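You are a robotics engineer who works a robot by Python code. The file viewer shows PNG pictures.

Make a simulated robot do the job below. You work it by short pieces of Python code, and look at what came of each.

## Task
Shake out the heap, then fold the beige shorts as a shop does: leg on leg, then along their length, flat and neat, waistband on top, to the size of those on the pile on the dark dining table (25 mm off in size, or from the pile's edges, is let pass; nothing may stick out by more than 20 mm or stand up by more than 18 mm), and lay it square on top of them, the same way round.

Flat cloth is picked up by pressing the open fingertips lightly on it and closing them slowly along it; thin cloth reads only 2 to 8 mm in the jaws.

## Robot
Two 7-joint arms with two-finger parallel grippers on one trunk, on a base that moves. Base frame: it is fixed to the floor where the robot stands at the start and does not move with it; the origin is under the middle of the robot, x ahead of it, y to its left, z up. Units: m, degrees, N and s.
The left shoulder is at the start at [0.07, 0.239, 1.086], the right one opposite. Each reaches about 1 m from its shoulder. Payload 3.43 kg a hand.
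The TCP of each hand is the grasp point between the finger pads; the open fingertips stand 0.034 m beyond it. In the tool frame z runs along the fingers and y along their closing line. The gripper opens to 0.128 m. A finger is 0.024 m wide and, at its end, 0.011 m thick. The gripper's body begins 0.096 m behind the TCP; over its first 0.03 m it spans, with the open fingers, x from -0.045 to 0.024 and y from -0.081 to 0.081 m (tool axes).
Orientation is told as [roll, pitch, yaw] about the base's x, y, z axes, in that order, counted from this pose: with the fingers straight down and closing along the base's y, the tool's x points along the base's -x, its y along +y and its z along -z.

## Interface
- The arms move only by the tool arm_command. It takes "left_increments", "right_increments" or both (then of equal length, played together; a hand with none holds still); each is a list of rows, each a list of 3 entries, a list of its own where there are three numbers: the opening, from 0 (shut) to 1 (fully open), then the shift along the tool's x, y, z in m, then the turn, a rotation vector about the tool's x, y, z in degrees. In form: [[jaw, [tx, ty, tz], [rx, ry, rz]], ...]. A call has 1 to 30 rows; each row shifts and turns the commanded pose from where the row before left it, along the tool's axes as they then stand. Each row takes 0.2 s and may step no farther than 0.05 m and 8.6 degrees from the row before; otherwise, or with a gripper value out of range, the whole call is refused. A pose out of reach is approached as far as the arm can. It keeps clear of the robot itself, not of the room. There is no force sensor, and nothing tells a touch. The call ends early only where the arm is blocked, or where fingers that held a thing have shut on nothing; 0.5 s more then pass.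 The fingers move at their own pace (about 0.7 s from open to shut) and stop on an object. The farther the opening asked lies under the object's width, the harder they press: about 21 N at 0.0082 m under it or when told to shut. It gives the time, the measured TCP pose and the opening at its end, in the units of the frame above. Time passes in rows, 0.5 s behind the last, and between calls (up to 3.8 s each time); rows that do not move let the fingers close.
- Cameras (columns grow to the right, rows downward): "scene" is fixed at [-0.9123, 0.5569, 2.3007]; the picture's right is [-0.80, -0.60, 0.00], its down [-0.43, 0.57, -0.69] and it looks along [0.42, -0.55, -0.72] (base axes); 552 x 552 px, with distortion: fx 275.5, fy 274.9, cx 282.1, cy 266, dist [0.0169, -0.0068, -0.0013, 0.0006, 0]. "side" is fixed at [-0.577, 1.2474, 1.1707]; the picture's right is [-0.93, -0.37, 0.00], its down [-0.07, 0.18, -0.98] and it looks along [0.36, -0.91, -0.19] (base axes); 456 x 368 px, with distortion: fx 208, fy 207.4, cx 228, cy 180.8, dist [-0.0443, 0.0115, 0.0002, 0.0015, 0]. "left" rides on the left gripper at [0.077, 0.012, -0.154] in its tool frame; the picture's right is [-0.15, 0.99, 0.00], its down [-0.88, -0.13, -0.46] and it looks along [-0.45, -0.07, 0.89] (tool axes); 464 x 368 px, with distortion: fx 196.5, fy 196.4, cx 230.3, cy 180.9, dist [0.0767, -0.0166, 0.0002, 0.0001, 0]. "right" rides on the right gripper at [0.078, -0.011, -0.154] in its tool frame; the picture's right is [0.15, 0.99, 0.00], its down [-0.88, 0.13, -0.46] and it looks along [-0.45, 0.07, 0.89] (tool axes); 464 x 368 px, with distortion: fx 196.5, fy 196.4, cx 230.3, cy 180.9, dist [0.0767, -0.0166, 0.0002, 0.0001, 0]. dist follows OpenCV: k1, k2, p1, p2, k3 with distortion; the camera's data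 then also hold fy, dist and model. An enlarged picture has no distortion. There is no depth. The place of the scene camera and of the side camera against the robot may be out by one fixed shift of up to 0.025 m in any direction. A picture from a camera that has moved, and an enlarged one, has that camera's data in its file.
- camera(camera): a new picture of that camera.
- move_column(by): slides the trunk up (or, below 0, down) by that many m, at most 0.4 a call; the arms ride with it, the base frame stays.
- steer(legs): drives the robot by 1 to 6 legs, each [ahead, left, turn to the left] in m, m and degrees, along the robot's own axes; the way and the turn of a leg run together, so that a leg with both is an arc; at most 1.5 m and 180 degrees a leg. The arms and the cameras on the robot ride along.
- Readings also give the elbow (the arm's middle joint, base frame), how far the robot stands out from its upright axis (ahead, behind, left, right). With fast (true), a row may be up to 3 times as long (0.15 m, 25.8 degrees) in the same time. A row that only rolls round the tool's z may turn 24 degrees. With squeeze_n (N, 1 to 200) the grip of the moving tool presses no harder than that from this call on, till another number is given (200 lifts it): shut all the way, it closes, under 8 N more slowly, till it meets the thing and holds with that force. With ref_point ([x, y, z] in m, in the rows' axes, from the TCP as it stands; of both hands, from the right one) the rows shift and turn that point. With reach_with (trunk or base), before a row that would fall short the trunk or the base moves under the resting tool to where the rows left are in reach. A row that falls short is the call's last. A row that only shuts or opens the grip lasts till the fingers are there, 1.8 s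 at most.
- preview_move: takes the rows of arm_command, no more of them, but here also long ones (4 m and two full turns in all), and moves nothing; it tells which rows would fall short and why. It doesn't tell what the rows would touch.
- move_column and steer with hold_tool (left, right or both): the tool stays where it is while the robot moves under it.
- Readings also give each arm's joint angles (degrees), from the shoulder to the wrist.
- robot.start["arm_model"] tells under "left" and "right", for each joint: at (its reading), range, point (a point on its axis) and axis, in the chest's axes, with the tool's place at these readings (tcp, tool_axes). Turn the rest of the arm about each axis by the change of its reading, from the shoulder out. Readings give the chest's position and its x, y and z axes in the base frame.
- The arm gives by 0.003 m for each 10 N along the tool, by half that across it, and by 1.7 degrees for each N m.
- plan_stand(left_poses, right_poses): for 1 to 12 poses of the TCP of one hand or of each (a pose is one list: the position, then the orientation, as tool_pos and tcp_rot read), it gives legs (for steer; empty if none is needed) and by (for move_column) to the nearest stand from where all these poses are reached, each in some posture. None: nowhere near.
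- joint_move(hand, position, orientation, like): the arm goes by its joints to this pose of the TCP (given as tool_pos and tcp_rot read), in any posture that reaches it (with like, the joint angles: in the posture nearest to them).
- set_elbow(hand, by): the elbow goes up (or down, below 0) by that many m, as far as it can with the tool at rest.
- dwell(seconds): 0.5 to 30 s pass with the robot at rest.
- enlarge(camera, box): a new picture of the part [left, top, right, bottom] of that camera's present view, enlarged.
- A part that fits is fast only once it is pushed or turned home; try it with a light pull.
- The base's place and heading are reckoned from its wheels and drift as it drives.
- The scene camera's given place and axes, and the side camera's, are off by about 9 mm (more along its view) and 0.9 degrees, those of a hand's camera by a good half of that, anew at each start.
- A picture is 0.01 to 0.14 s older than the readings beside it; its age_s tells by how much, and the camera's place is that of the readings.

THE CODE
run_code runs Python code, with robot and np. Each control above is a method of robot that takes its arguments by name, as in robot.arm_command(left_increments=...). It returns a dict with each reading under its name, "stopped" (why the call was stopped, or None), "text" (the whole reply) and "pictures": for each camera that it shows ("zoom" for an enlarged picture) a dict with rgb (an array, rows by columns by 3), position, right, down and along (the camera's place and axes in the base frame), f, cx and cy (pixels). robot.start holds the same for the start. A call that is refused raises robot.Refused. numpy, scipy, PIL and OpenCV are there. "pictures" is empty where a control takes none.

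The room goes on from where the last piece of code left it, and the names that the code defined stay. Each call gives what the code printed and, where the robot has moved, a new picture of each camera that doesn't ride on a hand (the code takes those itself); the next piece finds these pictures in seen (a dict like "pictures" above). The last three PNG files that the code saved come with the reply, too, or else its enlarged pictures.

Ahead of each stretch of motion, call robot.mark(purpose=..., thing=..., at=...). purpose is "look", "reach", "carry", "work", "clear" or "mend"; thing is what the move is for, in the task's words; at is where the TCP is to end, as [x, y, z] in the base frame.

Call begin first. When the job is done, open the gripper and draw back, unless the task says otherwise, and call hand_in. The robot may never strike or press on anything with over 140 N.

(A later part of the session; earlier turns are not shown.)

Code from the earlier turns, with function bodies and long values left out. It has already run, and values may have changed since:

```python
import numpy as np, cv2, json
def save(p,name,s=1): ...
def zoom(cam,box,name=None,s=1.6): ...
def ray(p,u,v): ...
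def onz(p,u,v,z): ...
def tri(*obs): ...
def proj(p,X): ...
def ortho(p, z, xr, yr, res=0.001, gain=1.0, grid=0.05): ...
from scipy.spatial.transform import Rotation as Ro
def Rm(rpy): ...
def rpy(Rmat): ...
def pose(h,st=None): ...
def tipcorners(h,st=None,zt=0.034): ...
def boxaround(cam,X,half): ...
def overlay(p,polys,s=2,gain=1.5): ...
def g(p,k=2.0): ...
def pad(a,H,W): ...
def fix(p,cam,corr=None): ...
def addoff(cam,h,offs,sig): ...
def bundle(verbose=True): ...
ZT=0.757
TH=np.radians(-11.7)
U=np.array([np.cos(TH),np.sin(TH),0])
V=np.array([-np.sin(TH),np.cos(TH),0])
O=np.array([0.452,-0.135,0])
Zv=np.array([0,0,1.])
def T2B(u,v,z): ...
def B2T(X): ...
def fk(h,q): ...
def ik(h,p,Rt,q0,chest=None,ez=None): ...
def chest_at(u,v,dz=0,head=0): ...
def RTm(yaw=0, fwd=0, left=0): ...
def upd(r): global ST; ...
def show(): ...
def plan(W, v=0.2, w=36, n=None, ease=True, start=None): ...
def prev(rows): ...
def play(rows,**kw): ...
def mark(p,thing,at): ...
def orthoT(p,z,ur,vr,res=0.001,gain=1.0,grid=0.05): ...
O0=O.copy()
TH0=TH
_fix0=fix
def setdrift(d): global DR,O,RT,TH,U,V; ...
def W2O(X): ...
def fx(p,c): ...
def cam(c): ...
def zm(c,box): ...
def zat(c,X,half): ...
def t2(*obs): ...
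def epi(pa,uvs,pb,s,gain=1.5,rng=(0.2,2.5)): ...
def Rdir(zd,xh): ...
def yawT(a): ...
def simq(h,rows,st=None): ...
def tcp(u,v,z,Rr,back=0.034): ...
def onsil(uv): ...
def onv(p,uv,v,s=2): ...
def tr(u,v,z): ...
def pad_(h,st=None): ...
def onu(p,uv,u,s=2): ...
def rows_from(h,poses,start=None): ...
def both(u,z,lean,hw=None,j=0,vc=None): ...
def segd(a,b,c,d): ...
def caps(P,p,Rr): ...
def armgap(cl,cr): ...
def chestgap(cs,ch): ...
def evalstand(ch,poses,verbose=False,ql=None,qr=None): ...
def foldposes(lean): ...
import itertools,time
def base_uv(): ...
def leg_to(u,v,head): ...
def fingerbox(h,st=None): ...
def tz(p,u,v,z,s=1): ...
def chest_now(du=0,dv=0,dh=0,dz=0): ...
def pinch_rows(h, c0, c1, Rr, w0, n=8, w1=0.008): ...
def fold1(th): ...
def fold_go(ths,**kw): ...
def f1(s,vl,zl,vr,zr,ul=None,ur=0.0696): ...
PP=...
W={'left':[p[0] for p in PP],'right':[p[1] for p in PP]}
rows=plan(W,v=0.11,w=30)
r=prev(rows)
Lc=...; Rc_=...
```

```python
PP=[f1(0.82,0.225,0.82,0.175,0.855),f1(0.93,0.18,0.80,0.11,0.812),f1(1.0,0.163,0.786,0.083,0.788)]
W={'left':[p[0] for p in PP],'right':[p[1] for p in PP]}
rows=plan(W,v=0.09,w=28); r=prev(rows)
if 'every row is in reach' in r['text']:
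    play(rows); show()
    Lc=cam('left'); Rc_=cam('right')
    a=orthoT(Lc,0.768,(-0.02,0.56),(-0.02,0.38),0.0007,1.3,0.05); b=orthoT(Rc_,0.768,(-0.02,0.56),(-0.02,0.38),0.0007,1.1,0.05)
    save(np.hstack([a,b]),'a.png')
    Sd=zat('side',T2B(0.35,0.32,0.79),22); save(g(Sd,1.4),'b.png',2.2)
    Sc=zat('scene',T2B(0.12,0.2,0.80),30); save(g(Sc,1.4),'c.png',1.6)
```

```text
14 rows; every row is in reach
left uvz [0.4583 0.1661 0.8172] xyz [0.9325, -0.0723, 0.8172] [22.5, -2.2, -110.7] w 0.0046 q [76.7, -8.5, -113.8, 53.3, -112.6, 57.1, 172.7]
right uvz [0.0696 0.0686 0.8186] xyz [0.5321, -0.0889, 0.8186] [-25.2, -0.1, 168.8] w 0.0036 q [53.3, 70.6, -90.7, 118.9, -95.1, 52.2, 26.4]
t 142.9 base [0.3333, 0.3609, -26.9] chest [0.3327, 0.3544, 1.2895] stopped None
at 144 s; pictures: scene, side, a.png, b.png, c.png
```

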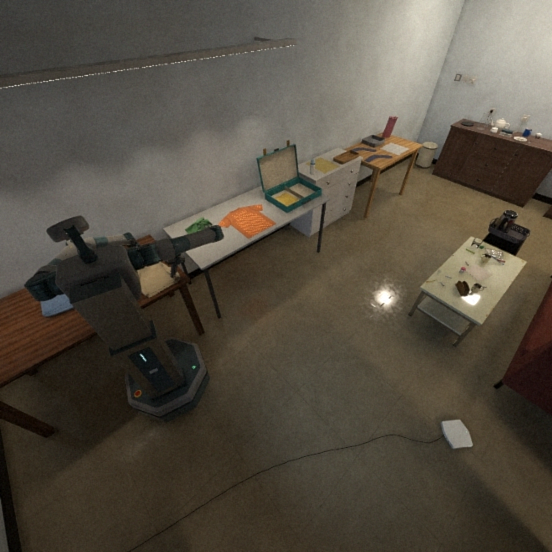

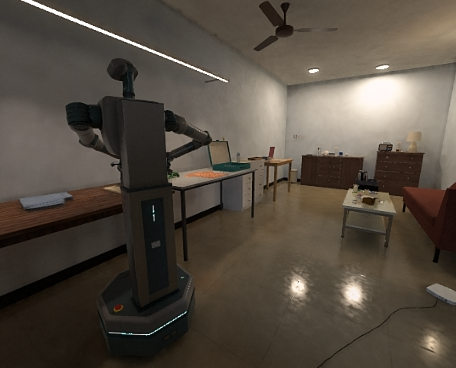

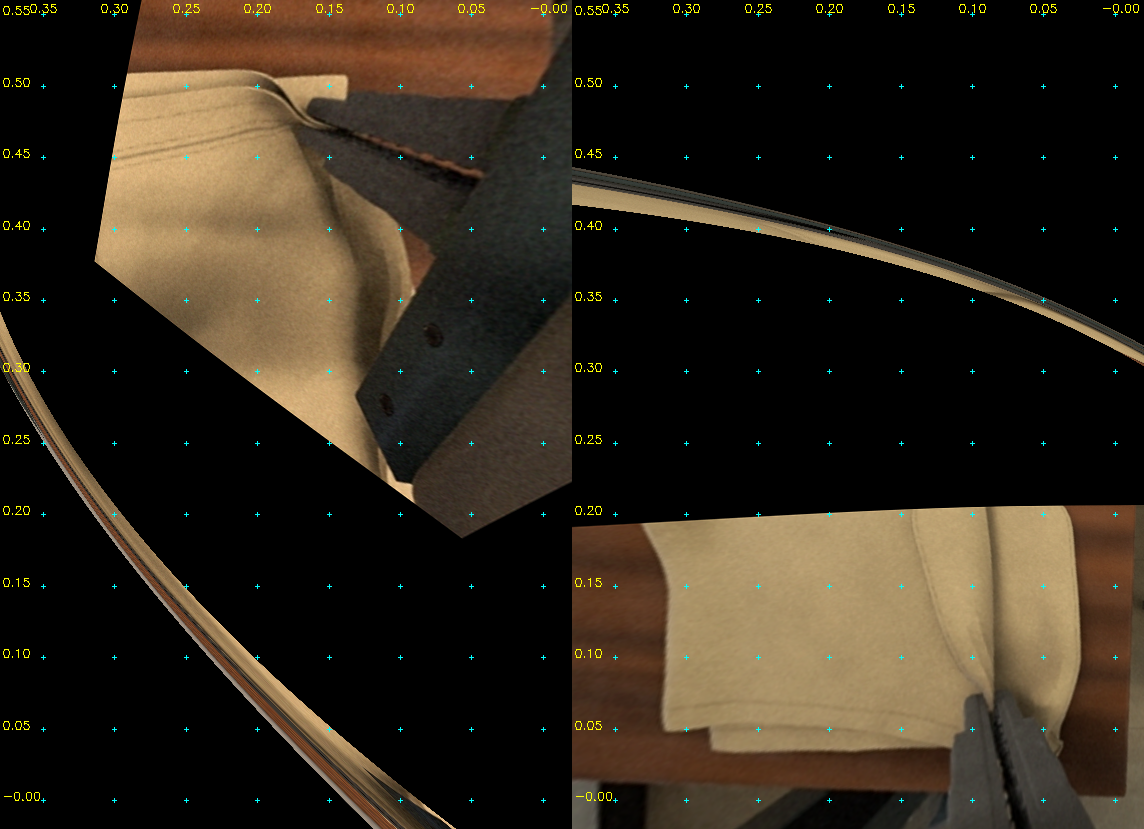

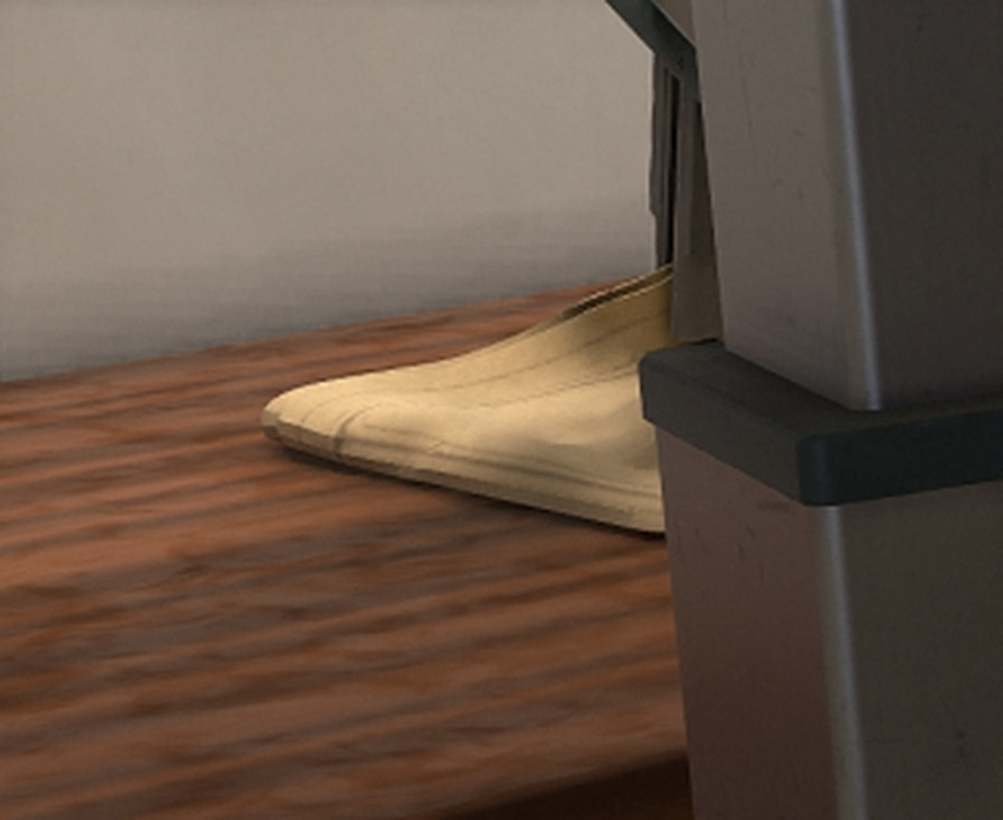

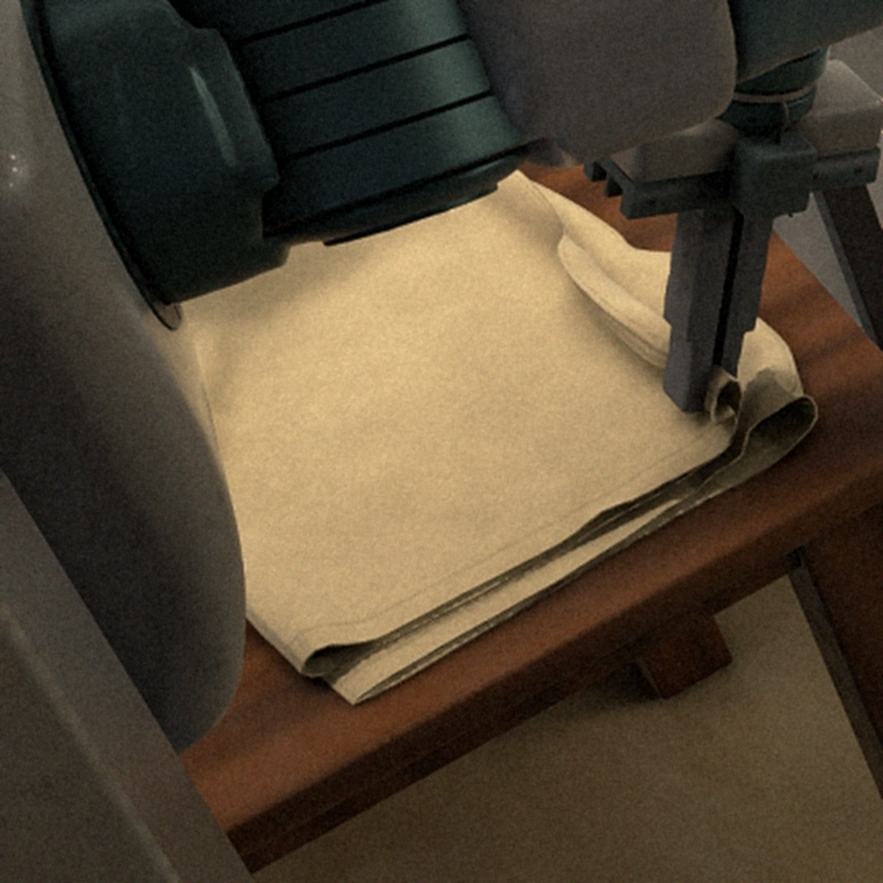

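```python
Rl=pose('left')[1]; Rr=RTm(-179.9,0,45)
W={'left':[(tcp(0.472,0.160,0.781,Rl),Rl,0)],'right':[(tcp(0.058,0.066,0.781,Rr),Rr,0)]}
rows=plan(W,v=0.03,w=20); r=prev(rows)
if 'every row is in reach' in r['text']:
    play(rows); show()
    Lc=cam('left'); Rc_=cam('right')
    a=orthoT(Lc,0.768,(-0.02,0.56),(-0.02,0.38),0.0007,1.3,0.05); b=orthoT(Rc_,0.768,(-0.02,0.56),(-0.02,0.38),0.0007,1.1,0.05)
    save(np.hstack([a,b]),'a.png')
    save(np.hstack([g(Lc,1.5),g(Rc_,1.1)]),'b.png',1.5)
    Sc=zat('scene',T2B(0.12,0.2,0.80),30); save(g(Sc,1.4),'c.png',1.6)
```

```text
7 rows; every row is in reach
left uvz [0.4589 0.1634 0.8124] xyz [0.9325, -0.0751, 0.8124] [22.5, -2.3, -110.7] w 0.0049 q [76.0, -9.1, -113.7, 51.7, -112.5, 56.6, 171.9]
right uvz [0.0586 0.0416 0.8053] xyz [0.5158, -0.1131, 0.8053] [-44.7, 0.2, 168.2] w 0.0036 q [44.6, 72.4, -85.8, 102.7, -58.9, 51.0, -12.6]
t 145.9 base [0.3333, 0.3609, -26.9] chest [0.3325, 0.3541, 1.2895] stopped None
at 146 s; pictures: scene, side, a.png, b.png, c.png
```

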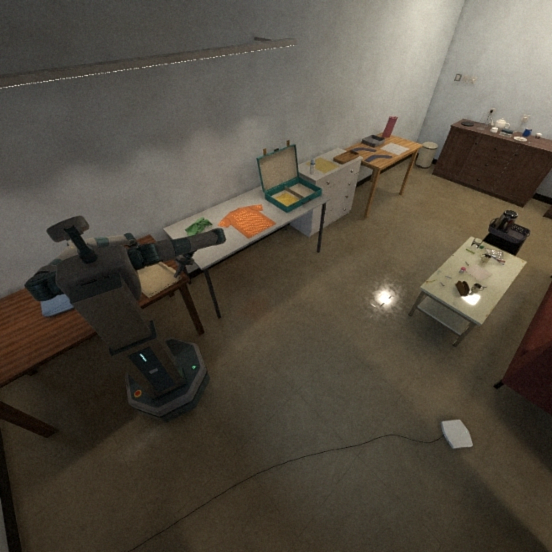

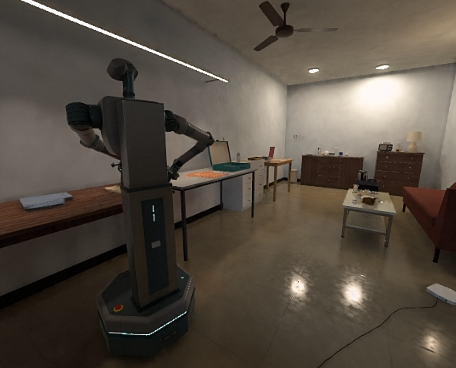

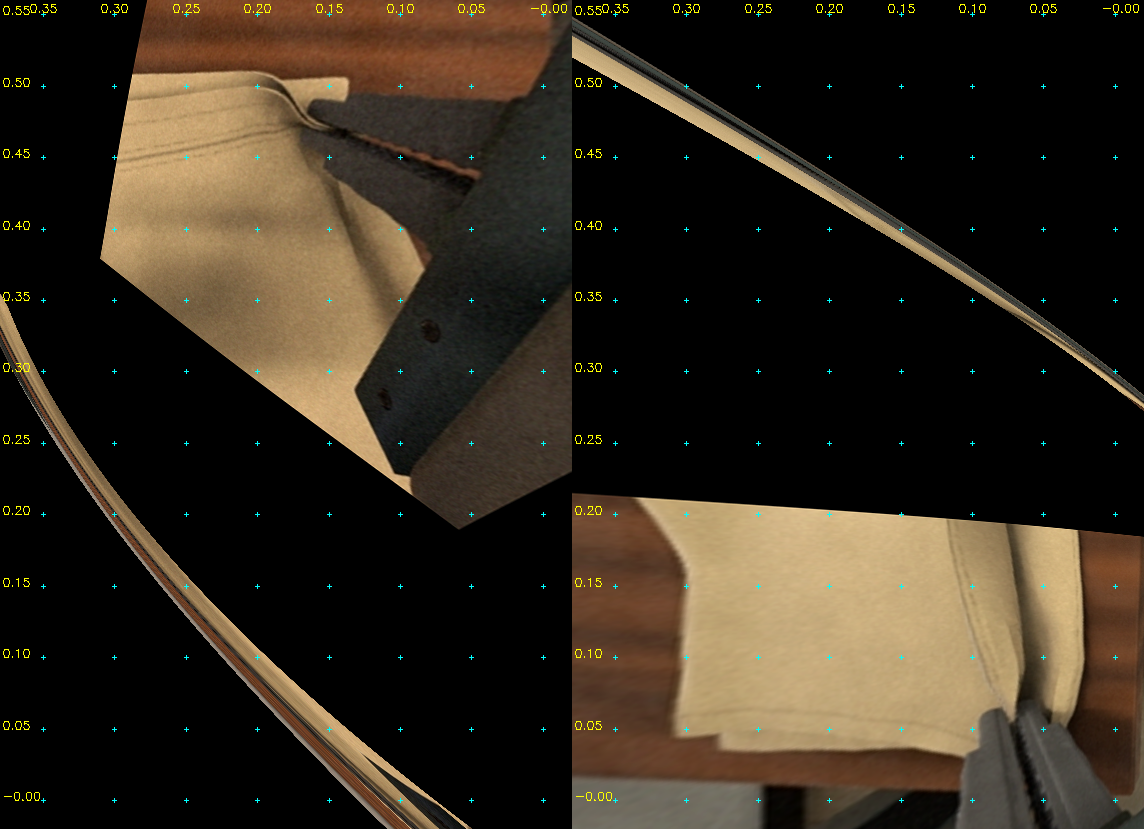

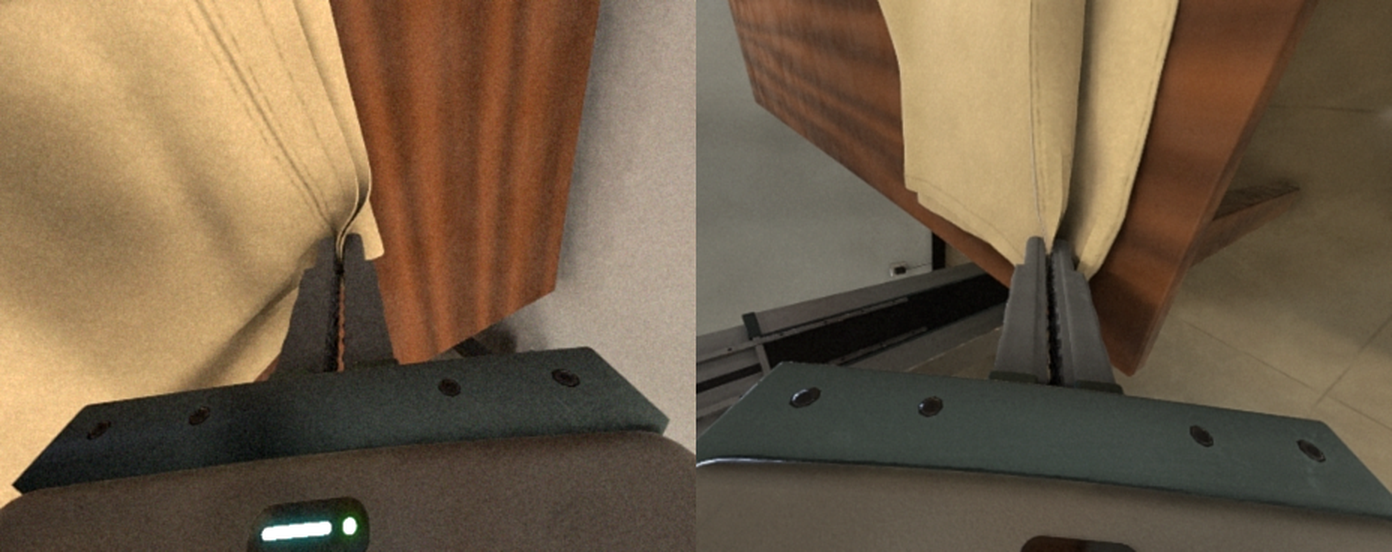

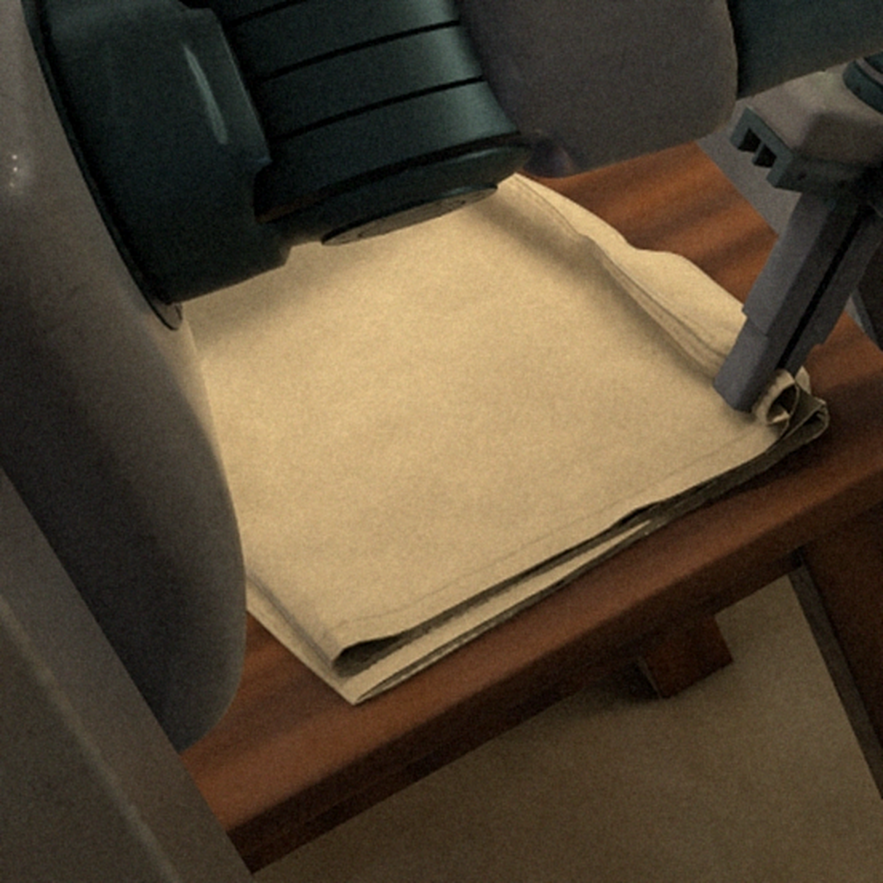

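```python
pl,Rl=pose('left'); pr,Rr=pose('right')
upR=Rr[:,1]*np.sign(Rr[2,1]); upL=Rl[:,1]*np.sign(Rl[2,1])
RL2=RTm(262,0,0); RR2=RTm(-90,0,0)
W={'left':[(pl+0.008*upL,Rl,0.28),(pl+0.008*upL-0.04*Rl[:,2],Rl,0.35),(T2B(0.36,0.26,0.93),RTm(258,10,0),0.7),(T2B(0.25,0.32,0.96),RL2,1.0)],
   'right':[(pr+0.008*upR,Rr,0.25),(pr+0.008*upR-0.045*V+[0,0,0.025],Rr,0.3),(T2B(0.13,0.02,0.92),RTm(-140,0,20),0.7),(T2B(0.235,0.075,0.96),RR2,1.0)]}
rows=plan(W,v=[0.012,0.08,0.2,0.2],w=40); r=prev(rows)
if 'every row is in reach' in r['text']:
    mark('clear','beige shorts',W['right'][-1][0]); play(rows); show()
    Lc=cam('left'); Rc_=cam('right')
    a=orthoT(Lc,0.768,(-0.02,0.56),(-0.02,0.38),0.0007,1.3,0.05); b=orthoT(Rc_,0.768,(-0.02,0.56),(-0.02,0.38),0.0007,1.1,0.05)
    save(np.hstack([a,b]),'a.png')
    save(np.hstack([g(Lc,1.5),g(Rc_,1.1)]),'b.png',1.5)
    Sc=zat('scene',T2B(0.16,0.18,0.80),30); save(g(Sc,1.4),'c.png',1.6)
```

```text
21 rows; left hand would fall short: row 19, 20, 21 (row 19: joint 6, 7 at its end (1 is at the shoulder); short by 0.02 m and 2.0 degrees; another posture of the arm reaches the last pose; with reach_with the robot looks for a place from which the rows are in reach)
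at 146 s; pictures: scene, side
```

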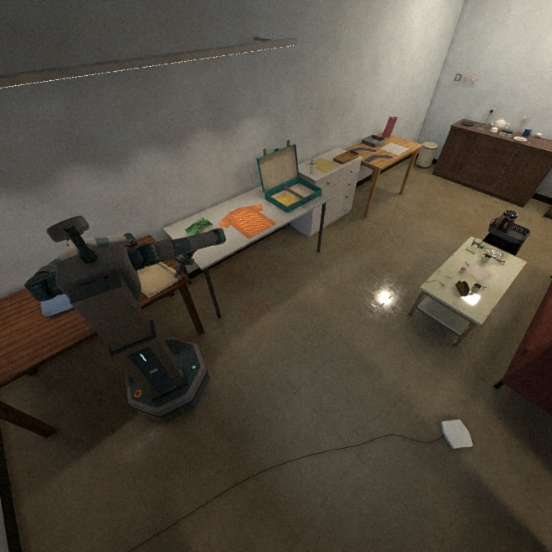

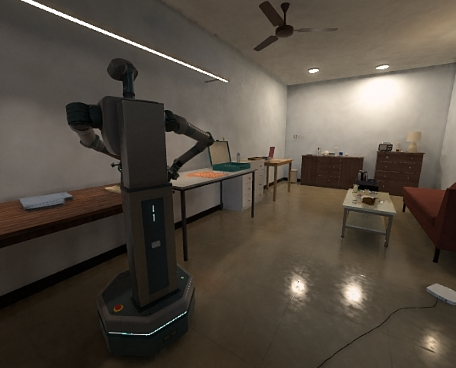

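```python
RL2=RTm(90,0,-10); RR2=RTm(-90,0,10)
W={'left':[(pl+0.008*upL,Rl,0.28),(pl+0.008*upL-0.04*Rl[:,2],Rl,0.35),(T2B(0.39,0.28,0.92),RTm(185,8,-5),0.7),(T2B(0.25,0.33,0.96),RL2,1.0)],
   'right':[(pr+0.008*upR,Rr,0.25),(pr+0.008*upR-0.045*V+[0,0,0.025],Rr,0.3),(T2B(0.13,0.01,0.92),RTm(-140,0,25),0.7),(T2B(0.235,0.06,0.96),RR2,1.0)]}
rows=plan(W,v=[0.012,0.08,0.2,0.2],w=41); r=prev(rows)
if 'every row is in reach' in r['text']:
    mark('clear','beige shorts',W['right'][-1][0]); play(rows); show()
    Lc=cam('left'); Rc_=cam('right')
    a=orthoT(Lc,0.768,(-0.02,0.56),(-0.02,0.38),0.0007,1.3,0.05); b=orthoT(Rc_,0.768,(-0.02,0.56),(-0.02,0.38),0.0007,1.1,0.05)
    save(np.hstack([a,b]),'a.png')
    save(np.hstack([g(Lc,1.5),g(Rc_,1.1)]),'b.png',1.5)
    Sc=zat('scene',T2B(0.16,0.18,0.80),30); save(g(Sc,1.4),'c.png',1.6)
```

```text
29 rows; every row is in reach
left uvz [0.2497 0.3302 0.9576] xyz [0.7615, 0.1307, 0.9576] [-0.3, 9.9, 78.2] w 0.1267 q [96.3, 18.0, -113.7, 116.8, -99.7, 59.0, 25.7]
right uvz [0.2347 0.0592 0.96  ] xyz [0.6918, -0.1316, 0.96] [0.1, 10.2, -101.8] w 0.1265 q [72.3, 55.0, -80.8, 110.8, -93.8, 81.8, -50.5]
t 152.3 base [0.3333, 0.3609, -26.9] chest [0.3335, 0.3552, 1.2881] stopped None
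at 152 s; pictures: scene, side, a.png, b.png, c.png
```

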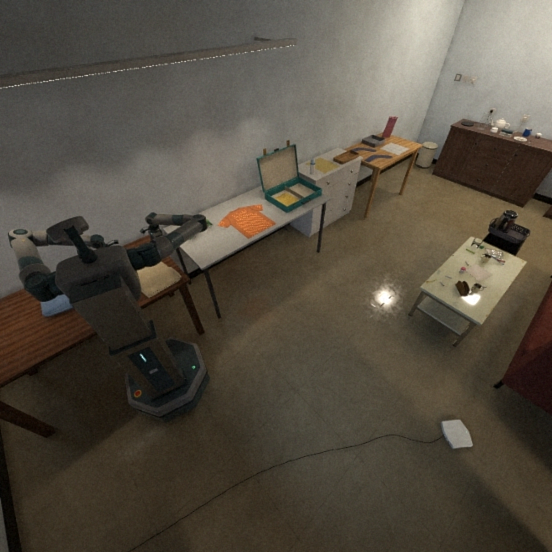

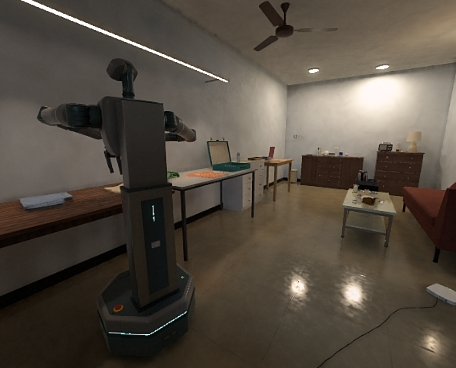

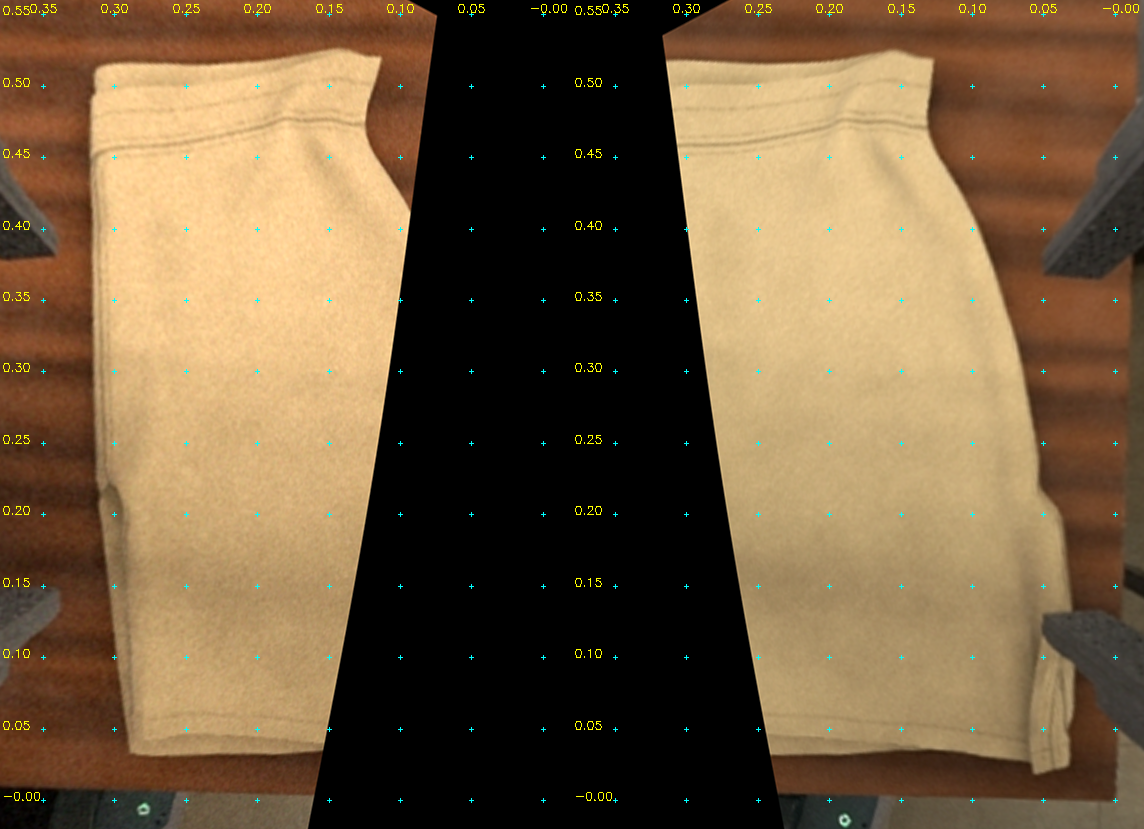

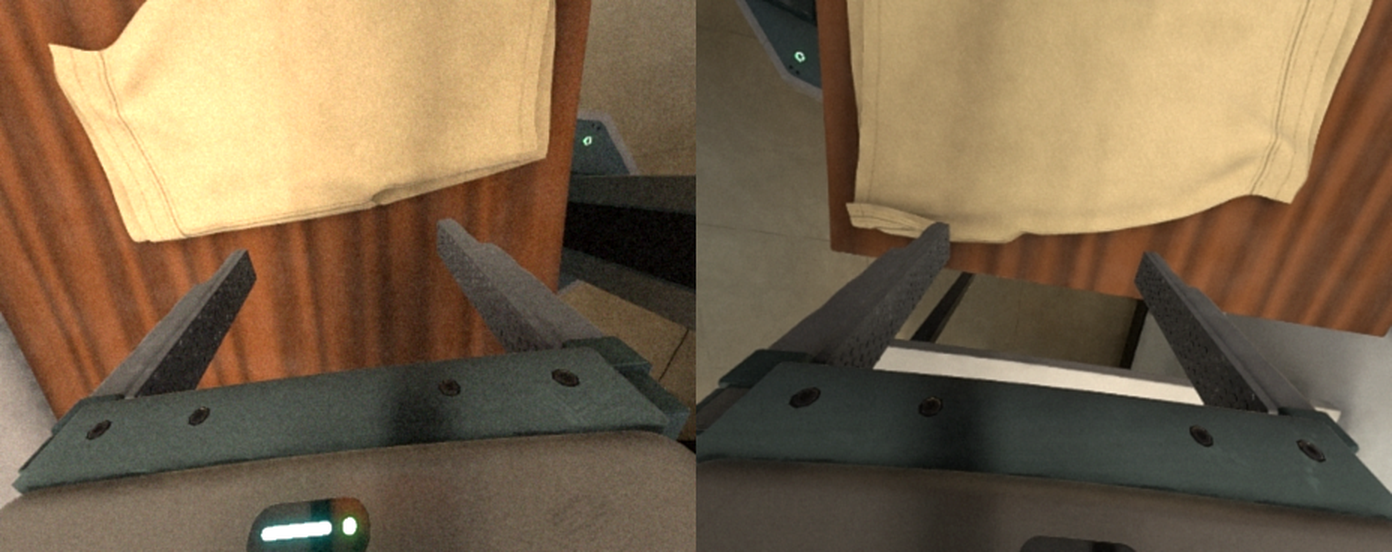

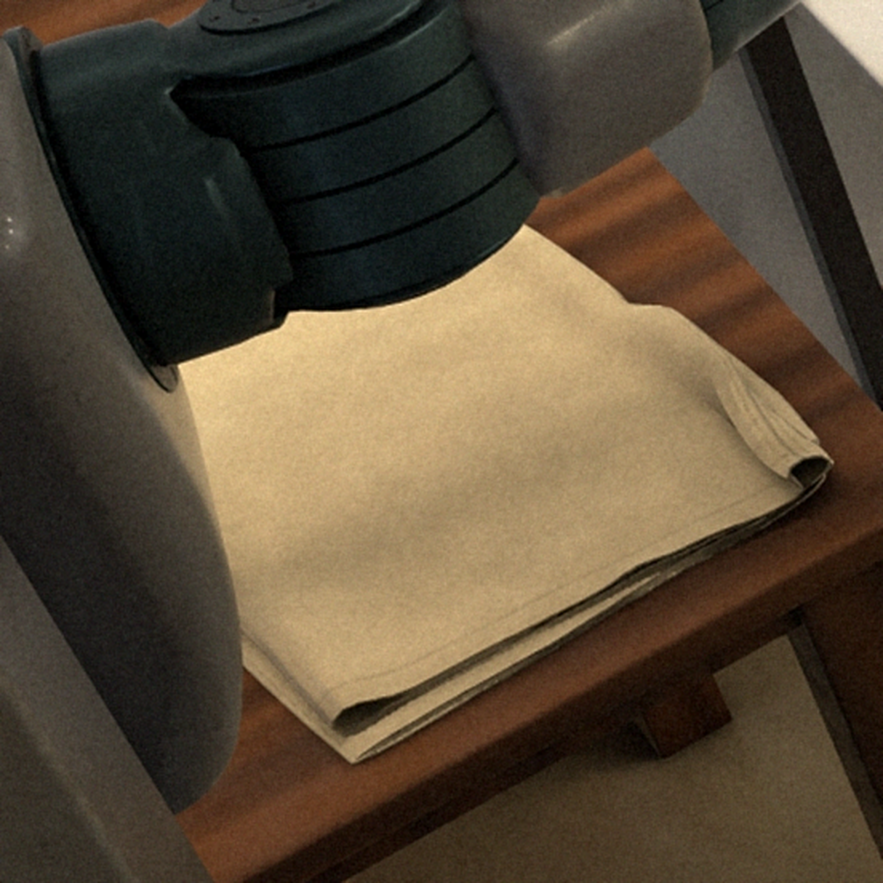

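```python
LW=zat('left',T2B(0.49,0.17,0.78),50); RW=zat('right',T2B(0.49,0.17,0.78),50)
save(np.hstack([g(LW,1.15),g(RW,1.0)]),'a.png',1.6)
RH=zat('right',T2B(0.07,0.05,0.775),40); ScH=zat('scene',T2B(0.07,0.06,0.775),24)
save(np.hstack([pad(g(RH,1.2),552,464),g(ScH,1.3)]),'b.png',1.5)
Sd=zat('side',T2B(0.45,0.27,0.78),19); save(g(Sd,1.3),'c.png',2.2)
```

```text
at 152 s; pictures: a.png, b.png, c.png
```

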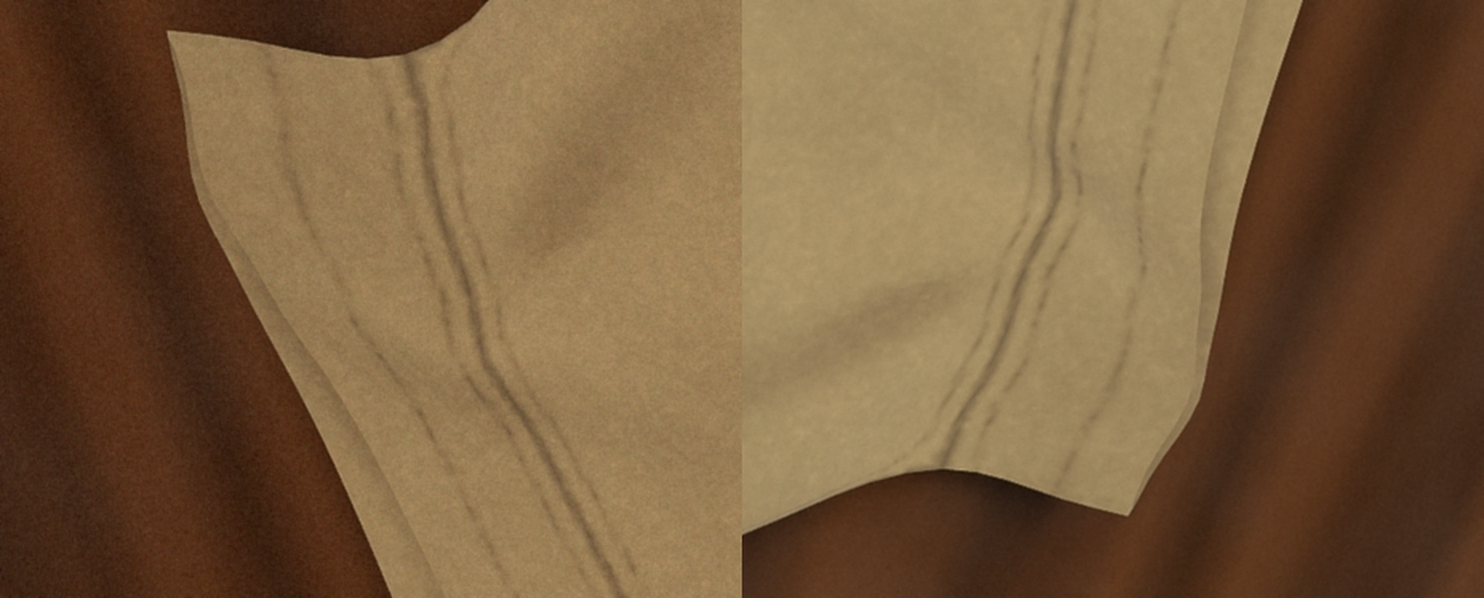

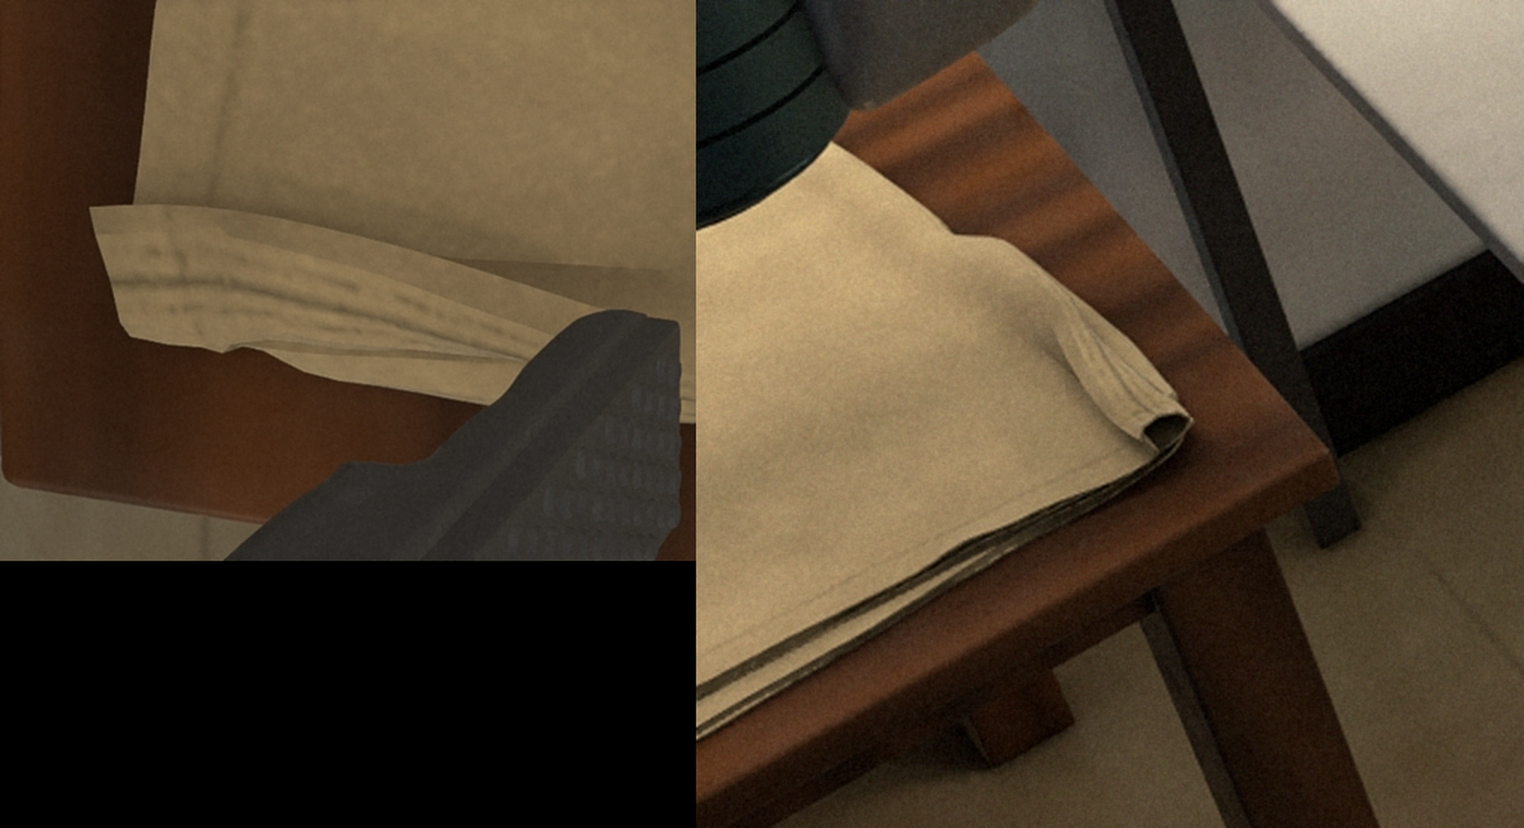

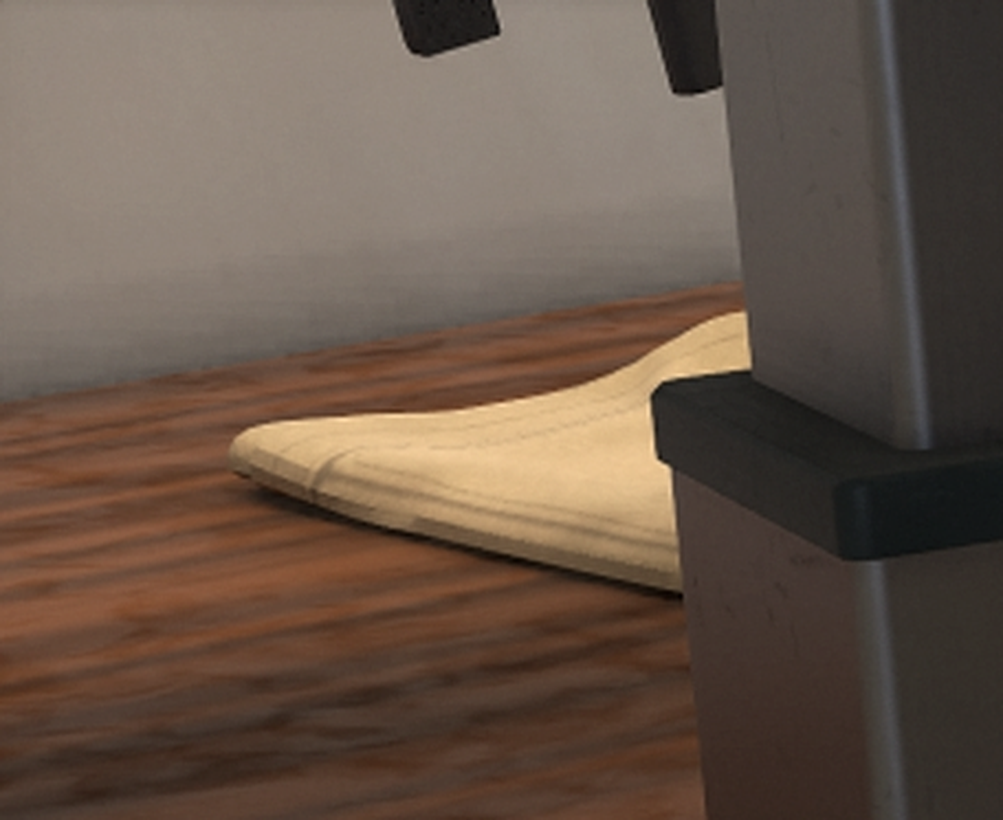

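```python
q=1.6
print('waist corner',t2((LW,167/q,31/q),(RW,(1128-742)/q,516/q)))
print('waist edge bend',t2((LW,197/q,195/q),(RW,(1201-742)/q,395/q)))
print('band seam end',t2((LW,408/q,55/q),(RW,(945-742)/q,467/q)))
print('band seam kink',t2((LW,490/q,372/q),(RW,(1057-742)/q,190/q)))
# dense stereo by plane sweep between enlarged hand-camera pictures
def gray(p):
    a=cv2.cvtColor(p['rgb'],cv2.COLOR_RGB2GRAY).astype(np.float32); return cv2.GaussianBlur(a,(0,0),0.8)
def sweep(pa,pb,ur,vr,zs,res=0.001,win=21):
    us=np.arange(ur[1],ur[0],-res); vs=np.arange(vr[1],vr[0],-res); A,Bv=np.meshgrid(us,vs,indexing='ij'); ga,gb=gray(pa),gray(pb); S=[]
    bl=lambda a: cv2.blur(a,(win,win))
    for z in zs:
        P=O+A.reshape(-1,1)*U+Bv.reshape(-1,1)*V+z*Zv; ims=[]
        for p,gg in((pa,ga),(pb,gb)):
            uv=proj(p,P).astype(np.float32); im=cv2.remap(gg,uv[:,0].reshape(A.shape),uv[:,1].reshape(A.shape),cv2.INTER_LINEAR); ims.append(im-cv2.GaussianBlur(im,(0,0),4))
        a,b=ims; S.append(bl(a*b)/np.sqrt(bl(a*a)*bl(b*b)+1e-6))
    S=np.array(S); return us,vs,np.array(zs)[S.argmax(0)],S.max(0)
us,vs,Zm,Cm=sweep(LW,RW,(0.42,0.53),(0.11,0.24),np.arange(0.75,0.82,0.001),0.0007,25)
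np.set_printoptions(linewidth=200,suppress=True)
print(vs[10::18].round(3)); 
for i in range(10,len(us),18): print(round(us[i],3),((Zm[i,10::18]-ZT)*1000).round().astype(int),Cm[i,10::18].round(1))
```

```text
waist corner (array([0.4989, 0.1259, 0.7932]), [0.0005, 0.0005])
waist edge bend (array([0.505 , 0.1523, 0.7931]), [0.0003, 0.0003])
band seam end (array([0.4643, 0.1308, 0.7797]), [0.0001, 0.0001])
band seam kink (array([0.4654, 0.1881, 0.7842]), [0.0002, 0.0002])
[0.233 0.22  0.208 0.195 0.183 0.17  0.157 0.145 0.132 0.12 ]
0.523 [53 14 16 18 20 23 25 26 24 20] [0.3 0.5 1.  0.9 0.9 0.9 0.9 0.8 0.6 0.2]
0.51 [53 27 25 23 23 24 24 41 37 34] [0.4 0.6 1.  1.  1.  0.9 0.9 0.9 0.8 0.1]
0.498 [32 32 25 24 26 28 31 47 35 34] [0.6 0.7 1.  1.  0.9 0.8 0.8 0.8 0.6 0.5]
0.485 [23 14 22 22 24  9  9 47 29 45] [0.4 0.3 0.8 0.8 0.7 0.7 0.7 0.8 0.6 0.7]
0.473 [ 8  8 21 24 27 13  9 27 25 44] [0.3 0.5 0.9 0.8 0.8 0.7 0.6 0.4 0.8 0.9]
0.46 [-7 -5 22 23 27 22 22 32 22 44] [0.4 0.7 1.  0.9 0.8 0.7 0.5 0.4 0.8 1. ]
0.447 [28 28 23 25 26 23 27 31 20 53] [0.  0.1 0.6 0.5 0.4 0.6 0.6 0.4 0.6 0.8]
0.435 [-3 39 22 25 24 22 23 28 12 59] [0.1 0.1 0.5 0.5 0.4 0.5 0.5 0.3 0.6 0.4]
0.422 [15 48 29 24 23 21 21 27 32 12] [0.5 0.1 0.5 0.6 0.3 0.3 0.4 0.4 0.2 0.1]
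at 152 s; pictures: none, as the robot has not moved
```

```python
def tiles(c,pts,half): return [zat(c,X,half) for X in pts]
def mosaic(ps,P,shape):
    out=np.zeros(shape,np.float32); best=np.full(shape,-1.0,np.float32)
    for p in ps:
        if 'g' not in p:
            a=gray(p); p['g']=(a-cv2.GaussianBlur(a,(0,0),6))/(cv2.GaussianBlur(a,(0,0),6)+10)
        uv=proj(p,P).astype(np.float32); H,Wd=p['g'].shape; x=uv[:,0].reshape(shape); y=uv[:,1].reshape(shape)
        m=np.minimum(np.minimum(x,Wd-1-x),np.minimum(y,H-1-y)); im=cv2.remap(p['g'],x,y,cv2.INTER_LINEAR)
        sel=(m>best)&(m>0); out[sel]=im[sel]; best[sel]=m[sel]
    return out
def sweep2(A_,B_,ur,vr,zs,res=0.001,win=21):
    us=np.arange(ur[1],ur[0],-res); vs=np.arange(vr[1],vr[0],-res); A,Bv=np.meshgrid(us,vs,indexing='ij'); S=[]
    bl=lambda a: cv2.GaussianBlur(a,(0,0),win/3.5)
    for z in zs:
        P=O+A.reshape(-1,1)*U+Bv.reshape(-1,1)*V+z*Zv
        a,b=[np.clip(mosaic(ps,P,A.shape),-0.04,0.04) for ps in(A_,B_)]
        S.append(bl(a*b)/np.sqrt(bl(a*a)*bl(b*b)+1e-12))
    S=np.array(S); return us,vs,np.array(zs)[S.argmax(0)],S.max(0)
def ptab(us,vs,Zm,Cm,step,z0,thr=0.35):
    print('      '+' '.join('%4d'%round(v*1000) for v in vs[step//2::step]))
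    for i in range(step//2,len(us),step): print('%5d '%round(us[i]*1000)+' '.join(('%4d'%round((z-z0)*1000) if c>thr else '   .') for z,c in zip(Zm[i,step//2::step],Cm[i,step//2::step])))
pts_=[T2B(u,0.19,0.768) for u in(0.09,0.21,0.33,0.45)]
TL=tiles('left',pts_,55); TR=tiles('right',pts_,55)
r_=sweep2(TL,TR,(0.02,0.52),(0.09,0.30),np.arange(0.75,0.805,0.001),0.001,25); ptab(*r_,20,ZT)
```

```text
290  270  250  230  210  190  170  150  130  110
  510    .    .   24   21   23   23   26    .    .    .
  490    .   31   30   29   23   23   29    .    .    .
  470    .    .   23   23   22   25   15   28    .    .
  450    .    .   23   23   23   26   23   42    .    .
  430    .    .   21   20    .   25    .    .    .    .
  410    .    .    .   20   23    .    .    .    .    .
  390    .    .   20   20   21   20    .    .    .    .
  370    .    .   20   20   20   19   20    .    .    .
  350    .    .   20   20   20   20    .    .    .    .
  330    .    .    .   20   20   20    .    .    .    .
  310    .    .    .   21   21   21    .    .    .    .
  290    .    .    .   21   21   21    .    .    .    .
  270    .    .    .    .   21   22    .    .    .    .
  250    .    .    .   22   21    .    .    .    .    .
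  230    .    .    .   22   22    .    .    .    .    .
  210    .    .    .   22    .   22    .    .    .    .
  190    .    .    .   23   24   23    .    .    .    .
  170    .    .    .    .   23    .   24    .    .    .
  150    .    .    .    .   24    .   24    .    .    .
  130    .    .    .   23    .    .    .    .    .    .
  110    .    .    .   23   24   23   24    .    .    .
   90    .    .    .   23   23   24   25    .    .    .
   70    .    .    .   25   25   25   27    .    .    .
   50    .    .    .   22   25   25   26   27    .    .
   30    .    .    .    2    9    9   13    .    .    .
at 152 s; pictures: 239_zoom.png, 241_zoom.png, 243_zoom.png
```

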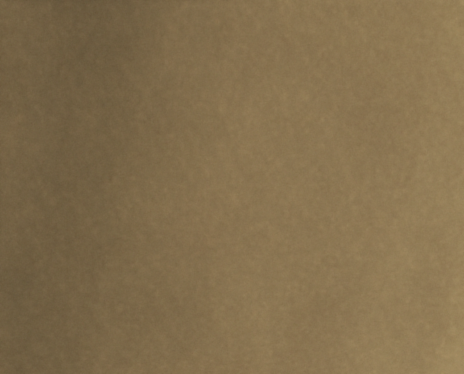

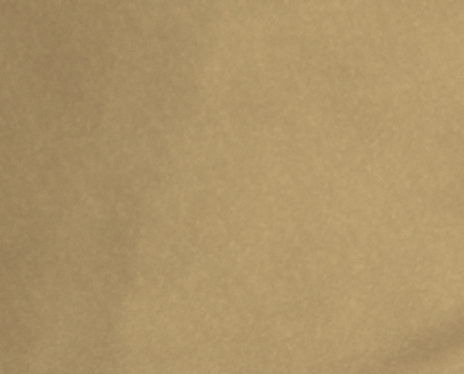

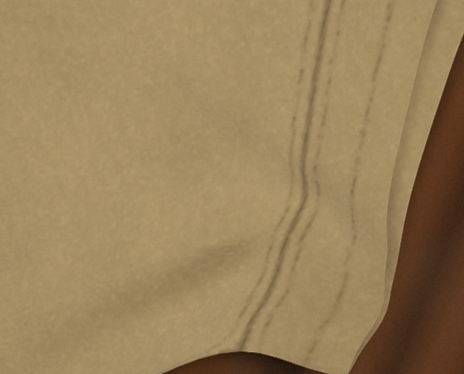

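```python
EdgeL=zat('left',T2B(0.0,0.33,ZT),45); 
def findedge(p,vs,u0=0.0):
    out=[]
    for v in vs:
        us=np.arange(u0-0.025,u0+0.022,0.0005); P=np.array([T2B(u,v,ZT) for u in us]); uv=proj(p,P).astype(np.float32)
        H,Wd=p['rgb'].shape[:2]
        if uv.min()<0 or uv[:,0].max()>Wd-1 or uv[:,1].max()>H-1: continue
        c=cv2.remap(cv2.GaussianBlur(p['rgb'],(0,0),1).astype(np.float32),uv[:,0][None],uv[:,1][None],cv2.INTER_LINEAR)[0]
        red=(c[:,0]-c[:,1])/(c.sum(1)+20); d=np.gradient(cv2.GaussianBlur(red[None],(0,0),1.5)[0]); out.append((v,round(us[d.argmax()],4),round(float(d.max()),3)))
    return out
print(findedge(Lc,np.arange(0.18,0.6,0.05))); print(findedge(Rc_,np.arange(0.02,0.24,0.04)))
print('corner',tz(RH,2,484,ZT,1.5))
WO=[np.array([-0.008,-0.006]),np.radians(-1.45)]   # where the true table frame sits in my working frame
def W2O(X):
    Xw=np.array(X,float)-O0; return Xw@Ro.from_euler('z',TH-TH0+WO[1]).as_matrix().T+T2B(WO[0][0],WO[0][1],0)
def fx(p,c):
    q=_fix0(p,c); q['raw']=p; q['cam']=c
    if c in('scene','side'):
        Rz=Ro.from_euler('z',TH-TH0+WO[1]).as_matrix(); q['position']=W2O(q['position'])
        for k_ in('right','down','along'): q[k_]=Rz@q[k_]
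    return q
ScH=fx(ScH['raw'],'scene')
print('table corner in scene',tz(ScH,1338-696,452,ZT,1.5))
print('tuck tip',t2((RH,90/1.5,207/1.5),(ScH,(1141-696)/1.5,432/1.5)))
print('tuck seam',t2((RH,110/1.5,283/1.5),(ScH,(1170-696)/1.5,414/1.5)))
print('under tuck',t2((RH,134/1.5,203/1.5),(ScH,(1145-696)/1.5,463/1.5)))
```

```text
[(np.float64(0.18), np.float64(-0.0025), 0.014), (np.float64(0.22999999999999998), np.float64(-0.001), 0.012), (np.float64(0.27999999999999997), np.float64(-0.001), 0.02), (np.float64(0.32999999999999996), np.float64(-0.0005), 0.017), (np.float64(0.37999999999999995), np.float64(-0.001), 0.022), (np.float64(0.42999999999999994), np.float64(0.004), 0.012), (np.float64(0.4799999999999999), np.float64(0.013), 0.001), (np.float64(0.5299999999999999), np.float64(-0.0055), 0.006), (np.float64(0.5799999999999998), np.float64(-0.022), 0.005)]
[(np.float64(0.02), np.float64(-0.006), 0.012), (np.float64(0.06), np.float64(-0.005), 0.012), (np.float64(0.09999999999999999), np.float64(-0.004), 0.012), (np.float64(0.13999999999999999), np.float64(-0.004), 0.011), (np.float64(0.17999999999999997), np.float64(-0.004), 0.017), (np.float64(0.21999999999999995), np.float64(-0.004), 0.018)]
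corner [-0.007 -0.005  0.757]
table corner in scene [-0.0118 -0.011   0.757 ]
tuck tip (array([0.0288, 0.0557, 0.7858]), [0.0033, 0.0033])
tuck seam (array([0.0309, 0.0415, 0.7842]), [0.0037, 0.0037])
under tuck (array([0.0281, 0.0572, 0.7694]), [0.0012, 0.0012])
at 152 s; pictures: 245_zoom.png
```

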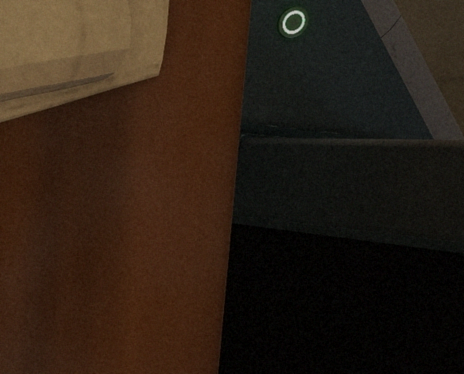

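```python
def TT(u,v,z): return W2O(O0+u*np.array([np.cos(TH0),np.sin(TH0),0])+v*np.array([-np.sin(TH0),np.cos(TH0),0])+z*Zv)
PF0,PF1=TT(0.331,0.869,0.783),TT(0.606,0.840,0.783)
Fd=(PF1-PF0)/np.linalg.norm(PF1-PF0); Nd=np.cross(Zv,Fd); print(B2T(PF0),B2T(PF1),Nd@U,Nd@V)
ang=np.degrees(np.arctan2(Fd@V,Fd@U))-90; print('turn',ang)
RLp=RTm(90,0,-6); RRp=RTm(-90,0,14)
def laypose(s,h,lean,dl=0.04,gap=0.177):
    Q=Ro.from_rotvec(-Fd*np.radians(lean)).as_matrix()@yawT(ang); out=[]
    for R0_,d in((RLp,dl),(RRp,dl+gap)):
        Rr=Q@R0_; out.append((PF1-d*Fd-s*Nd+h*Zv-0.034*Rr[:,2],Rr))
    return tuple(out)
print('lean check',laypose(0,0,45)[0][1][:,2]@Nd)
LP=[laypose(0.28,0.25,0),laypose(0.045,0.012,45),laypose(-0.03,0.03,45)]
ql0=np.array([85,25,-115,90,-95,55,-90.]); qr0=np.array([75,10,-100,90,-95,80,40.])
res=[]; t0=time.time()
for u,v,hd,dz in itertools.product((-0.12,-0.2),(0.9,1.0,1.1),(-20,-35,-50),(0.1,0.2)):
    if np.hypot(u-0.06,v-1.27)<0.36: continue
    res.append((evalstand(chest_at(u,v,dz,hd),LP,ql=ql0,qr=qr0),u,v,hd,dz))
res.sort(key=lambda a:(a[0][0],-min(a[0][1:])))
for a in res[:14]: print(a)
```

```text
[0.34488368 0.85434592 0.783     ] [0.61906179 0.81839645 0.783     ] 0.1300044812146354 0.9915134062957058
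turn -97.46985126864894
lean check -0.7032331762534041
((0.0239, np.float64(0.039), np.float64(0.213)), -0.12, 0.9, -20, 0.2)
((0.0262, np.float64(0.039), np.float64(0.225)), -0.12, 0.9, -20, 0.1)
((0.0356, np.float64(0.033), np.float64(0.246)), -0.2, 0.9, -20, 0.1)
((0.0403, np.float64(0.018), np.float64(0.196)), -0.2, 0.9, -20, 0.2)
((0.0476, np.float64(0.039), np.float64(0.223)), -0.2, 1.0, -35, 0.1)
((0.0482, np.float64(0.039), np.float64(0.196)), -0.2, 1.0, -35, 0.2)
((0.0612, np.float64(0.006), np.float64(0.205)), -0.2, 1.0, -20, 0.2)
((0.0633, np.float64(0.025), np.float64(0.255)), -0.2, 1.0, -20, 0.1)
((0.0656, np.float64(0.039), np.float64(0.142)), -0.12, 0.9, -35, 0.2)
((0.0668, np.float64(0.039), np.float64(0.151)), -0.12, 0.9, -35, 0.1)
((0.0817, np.float64(0.038), np.float64(0.181)), -0.2, 0.9, -35, 0.2)
((0.0837, np.float64(0.031), np.float64(0.188)), -0.2, 0.9, -35, 0.1)
((0.0893, np.float64(0.039), np.float64(0.166)), -0.2, 1.0, -50, 0.2)
((0.0903, np.float64(0.039), np.float64(0.159)), -0.2, 1.0, -50, 0.1)
at 152 s; pictures: none, as the robot has not moved
```

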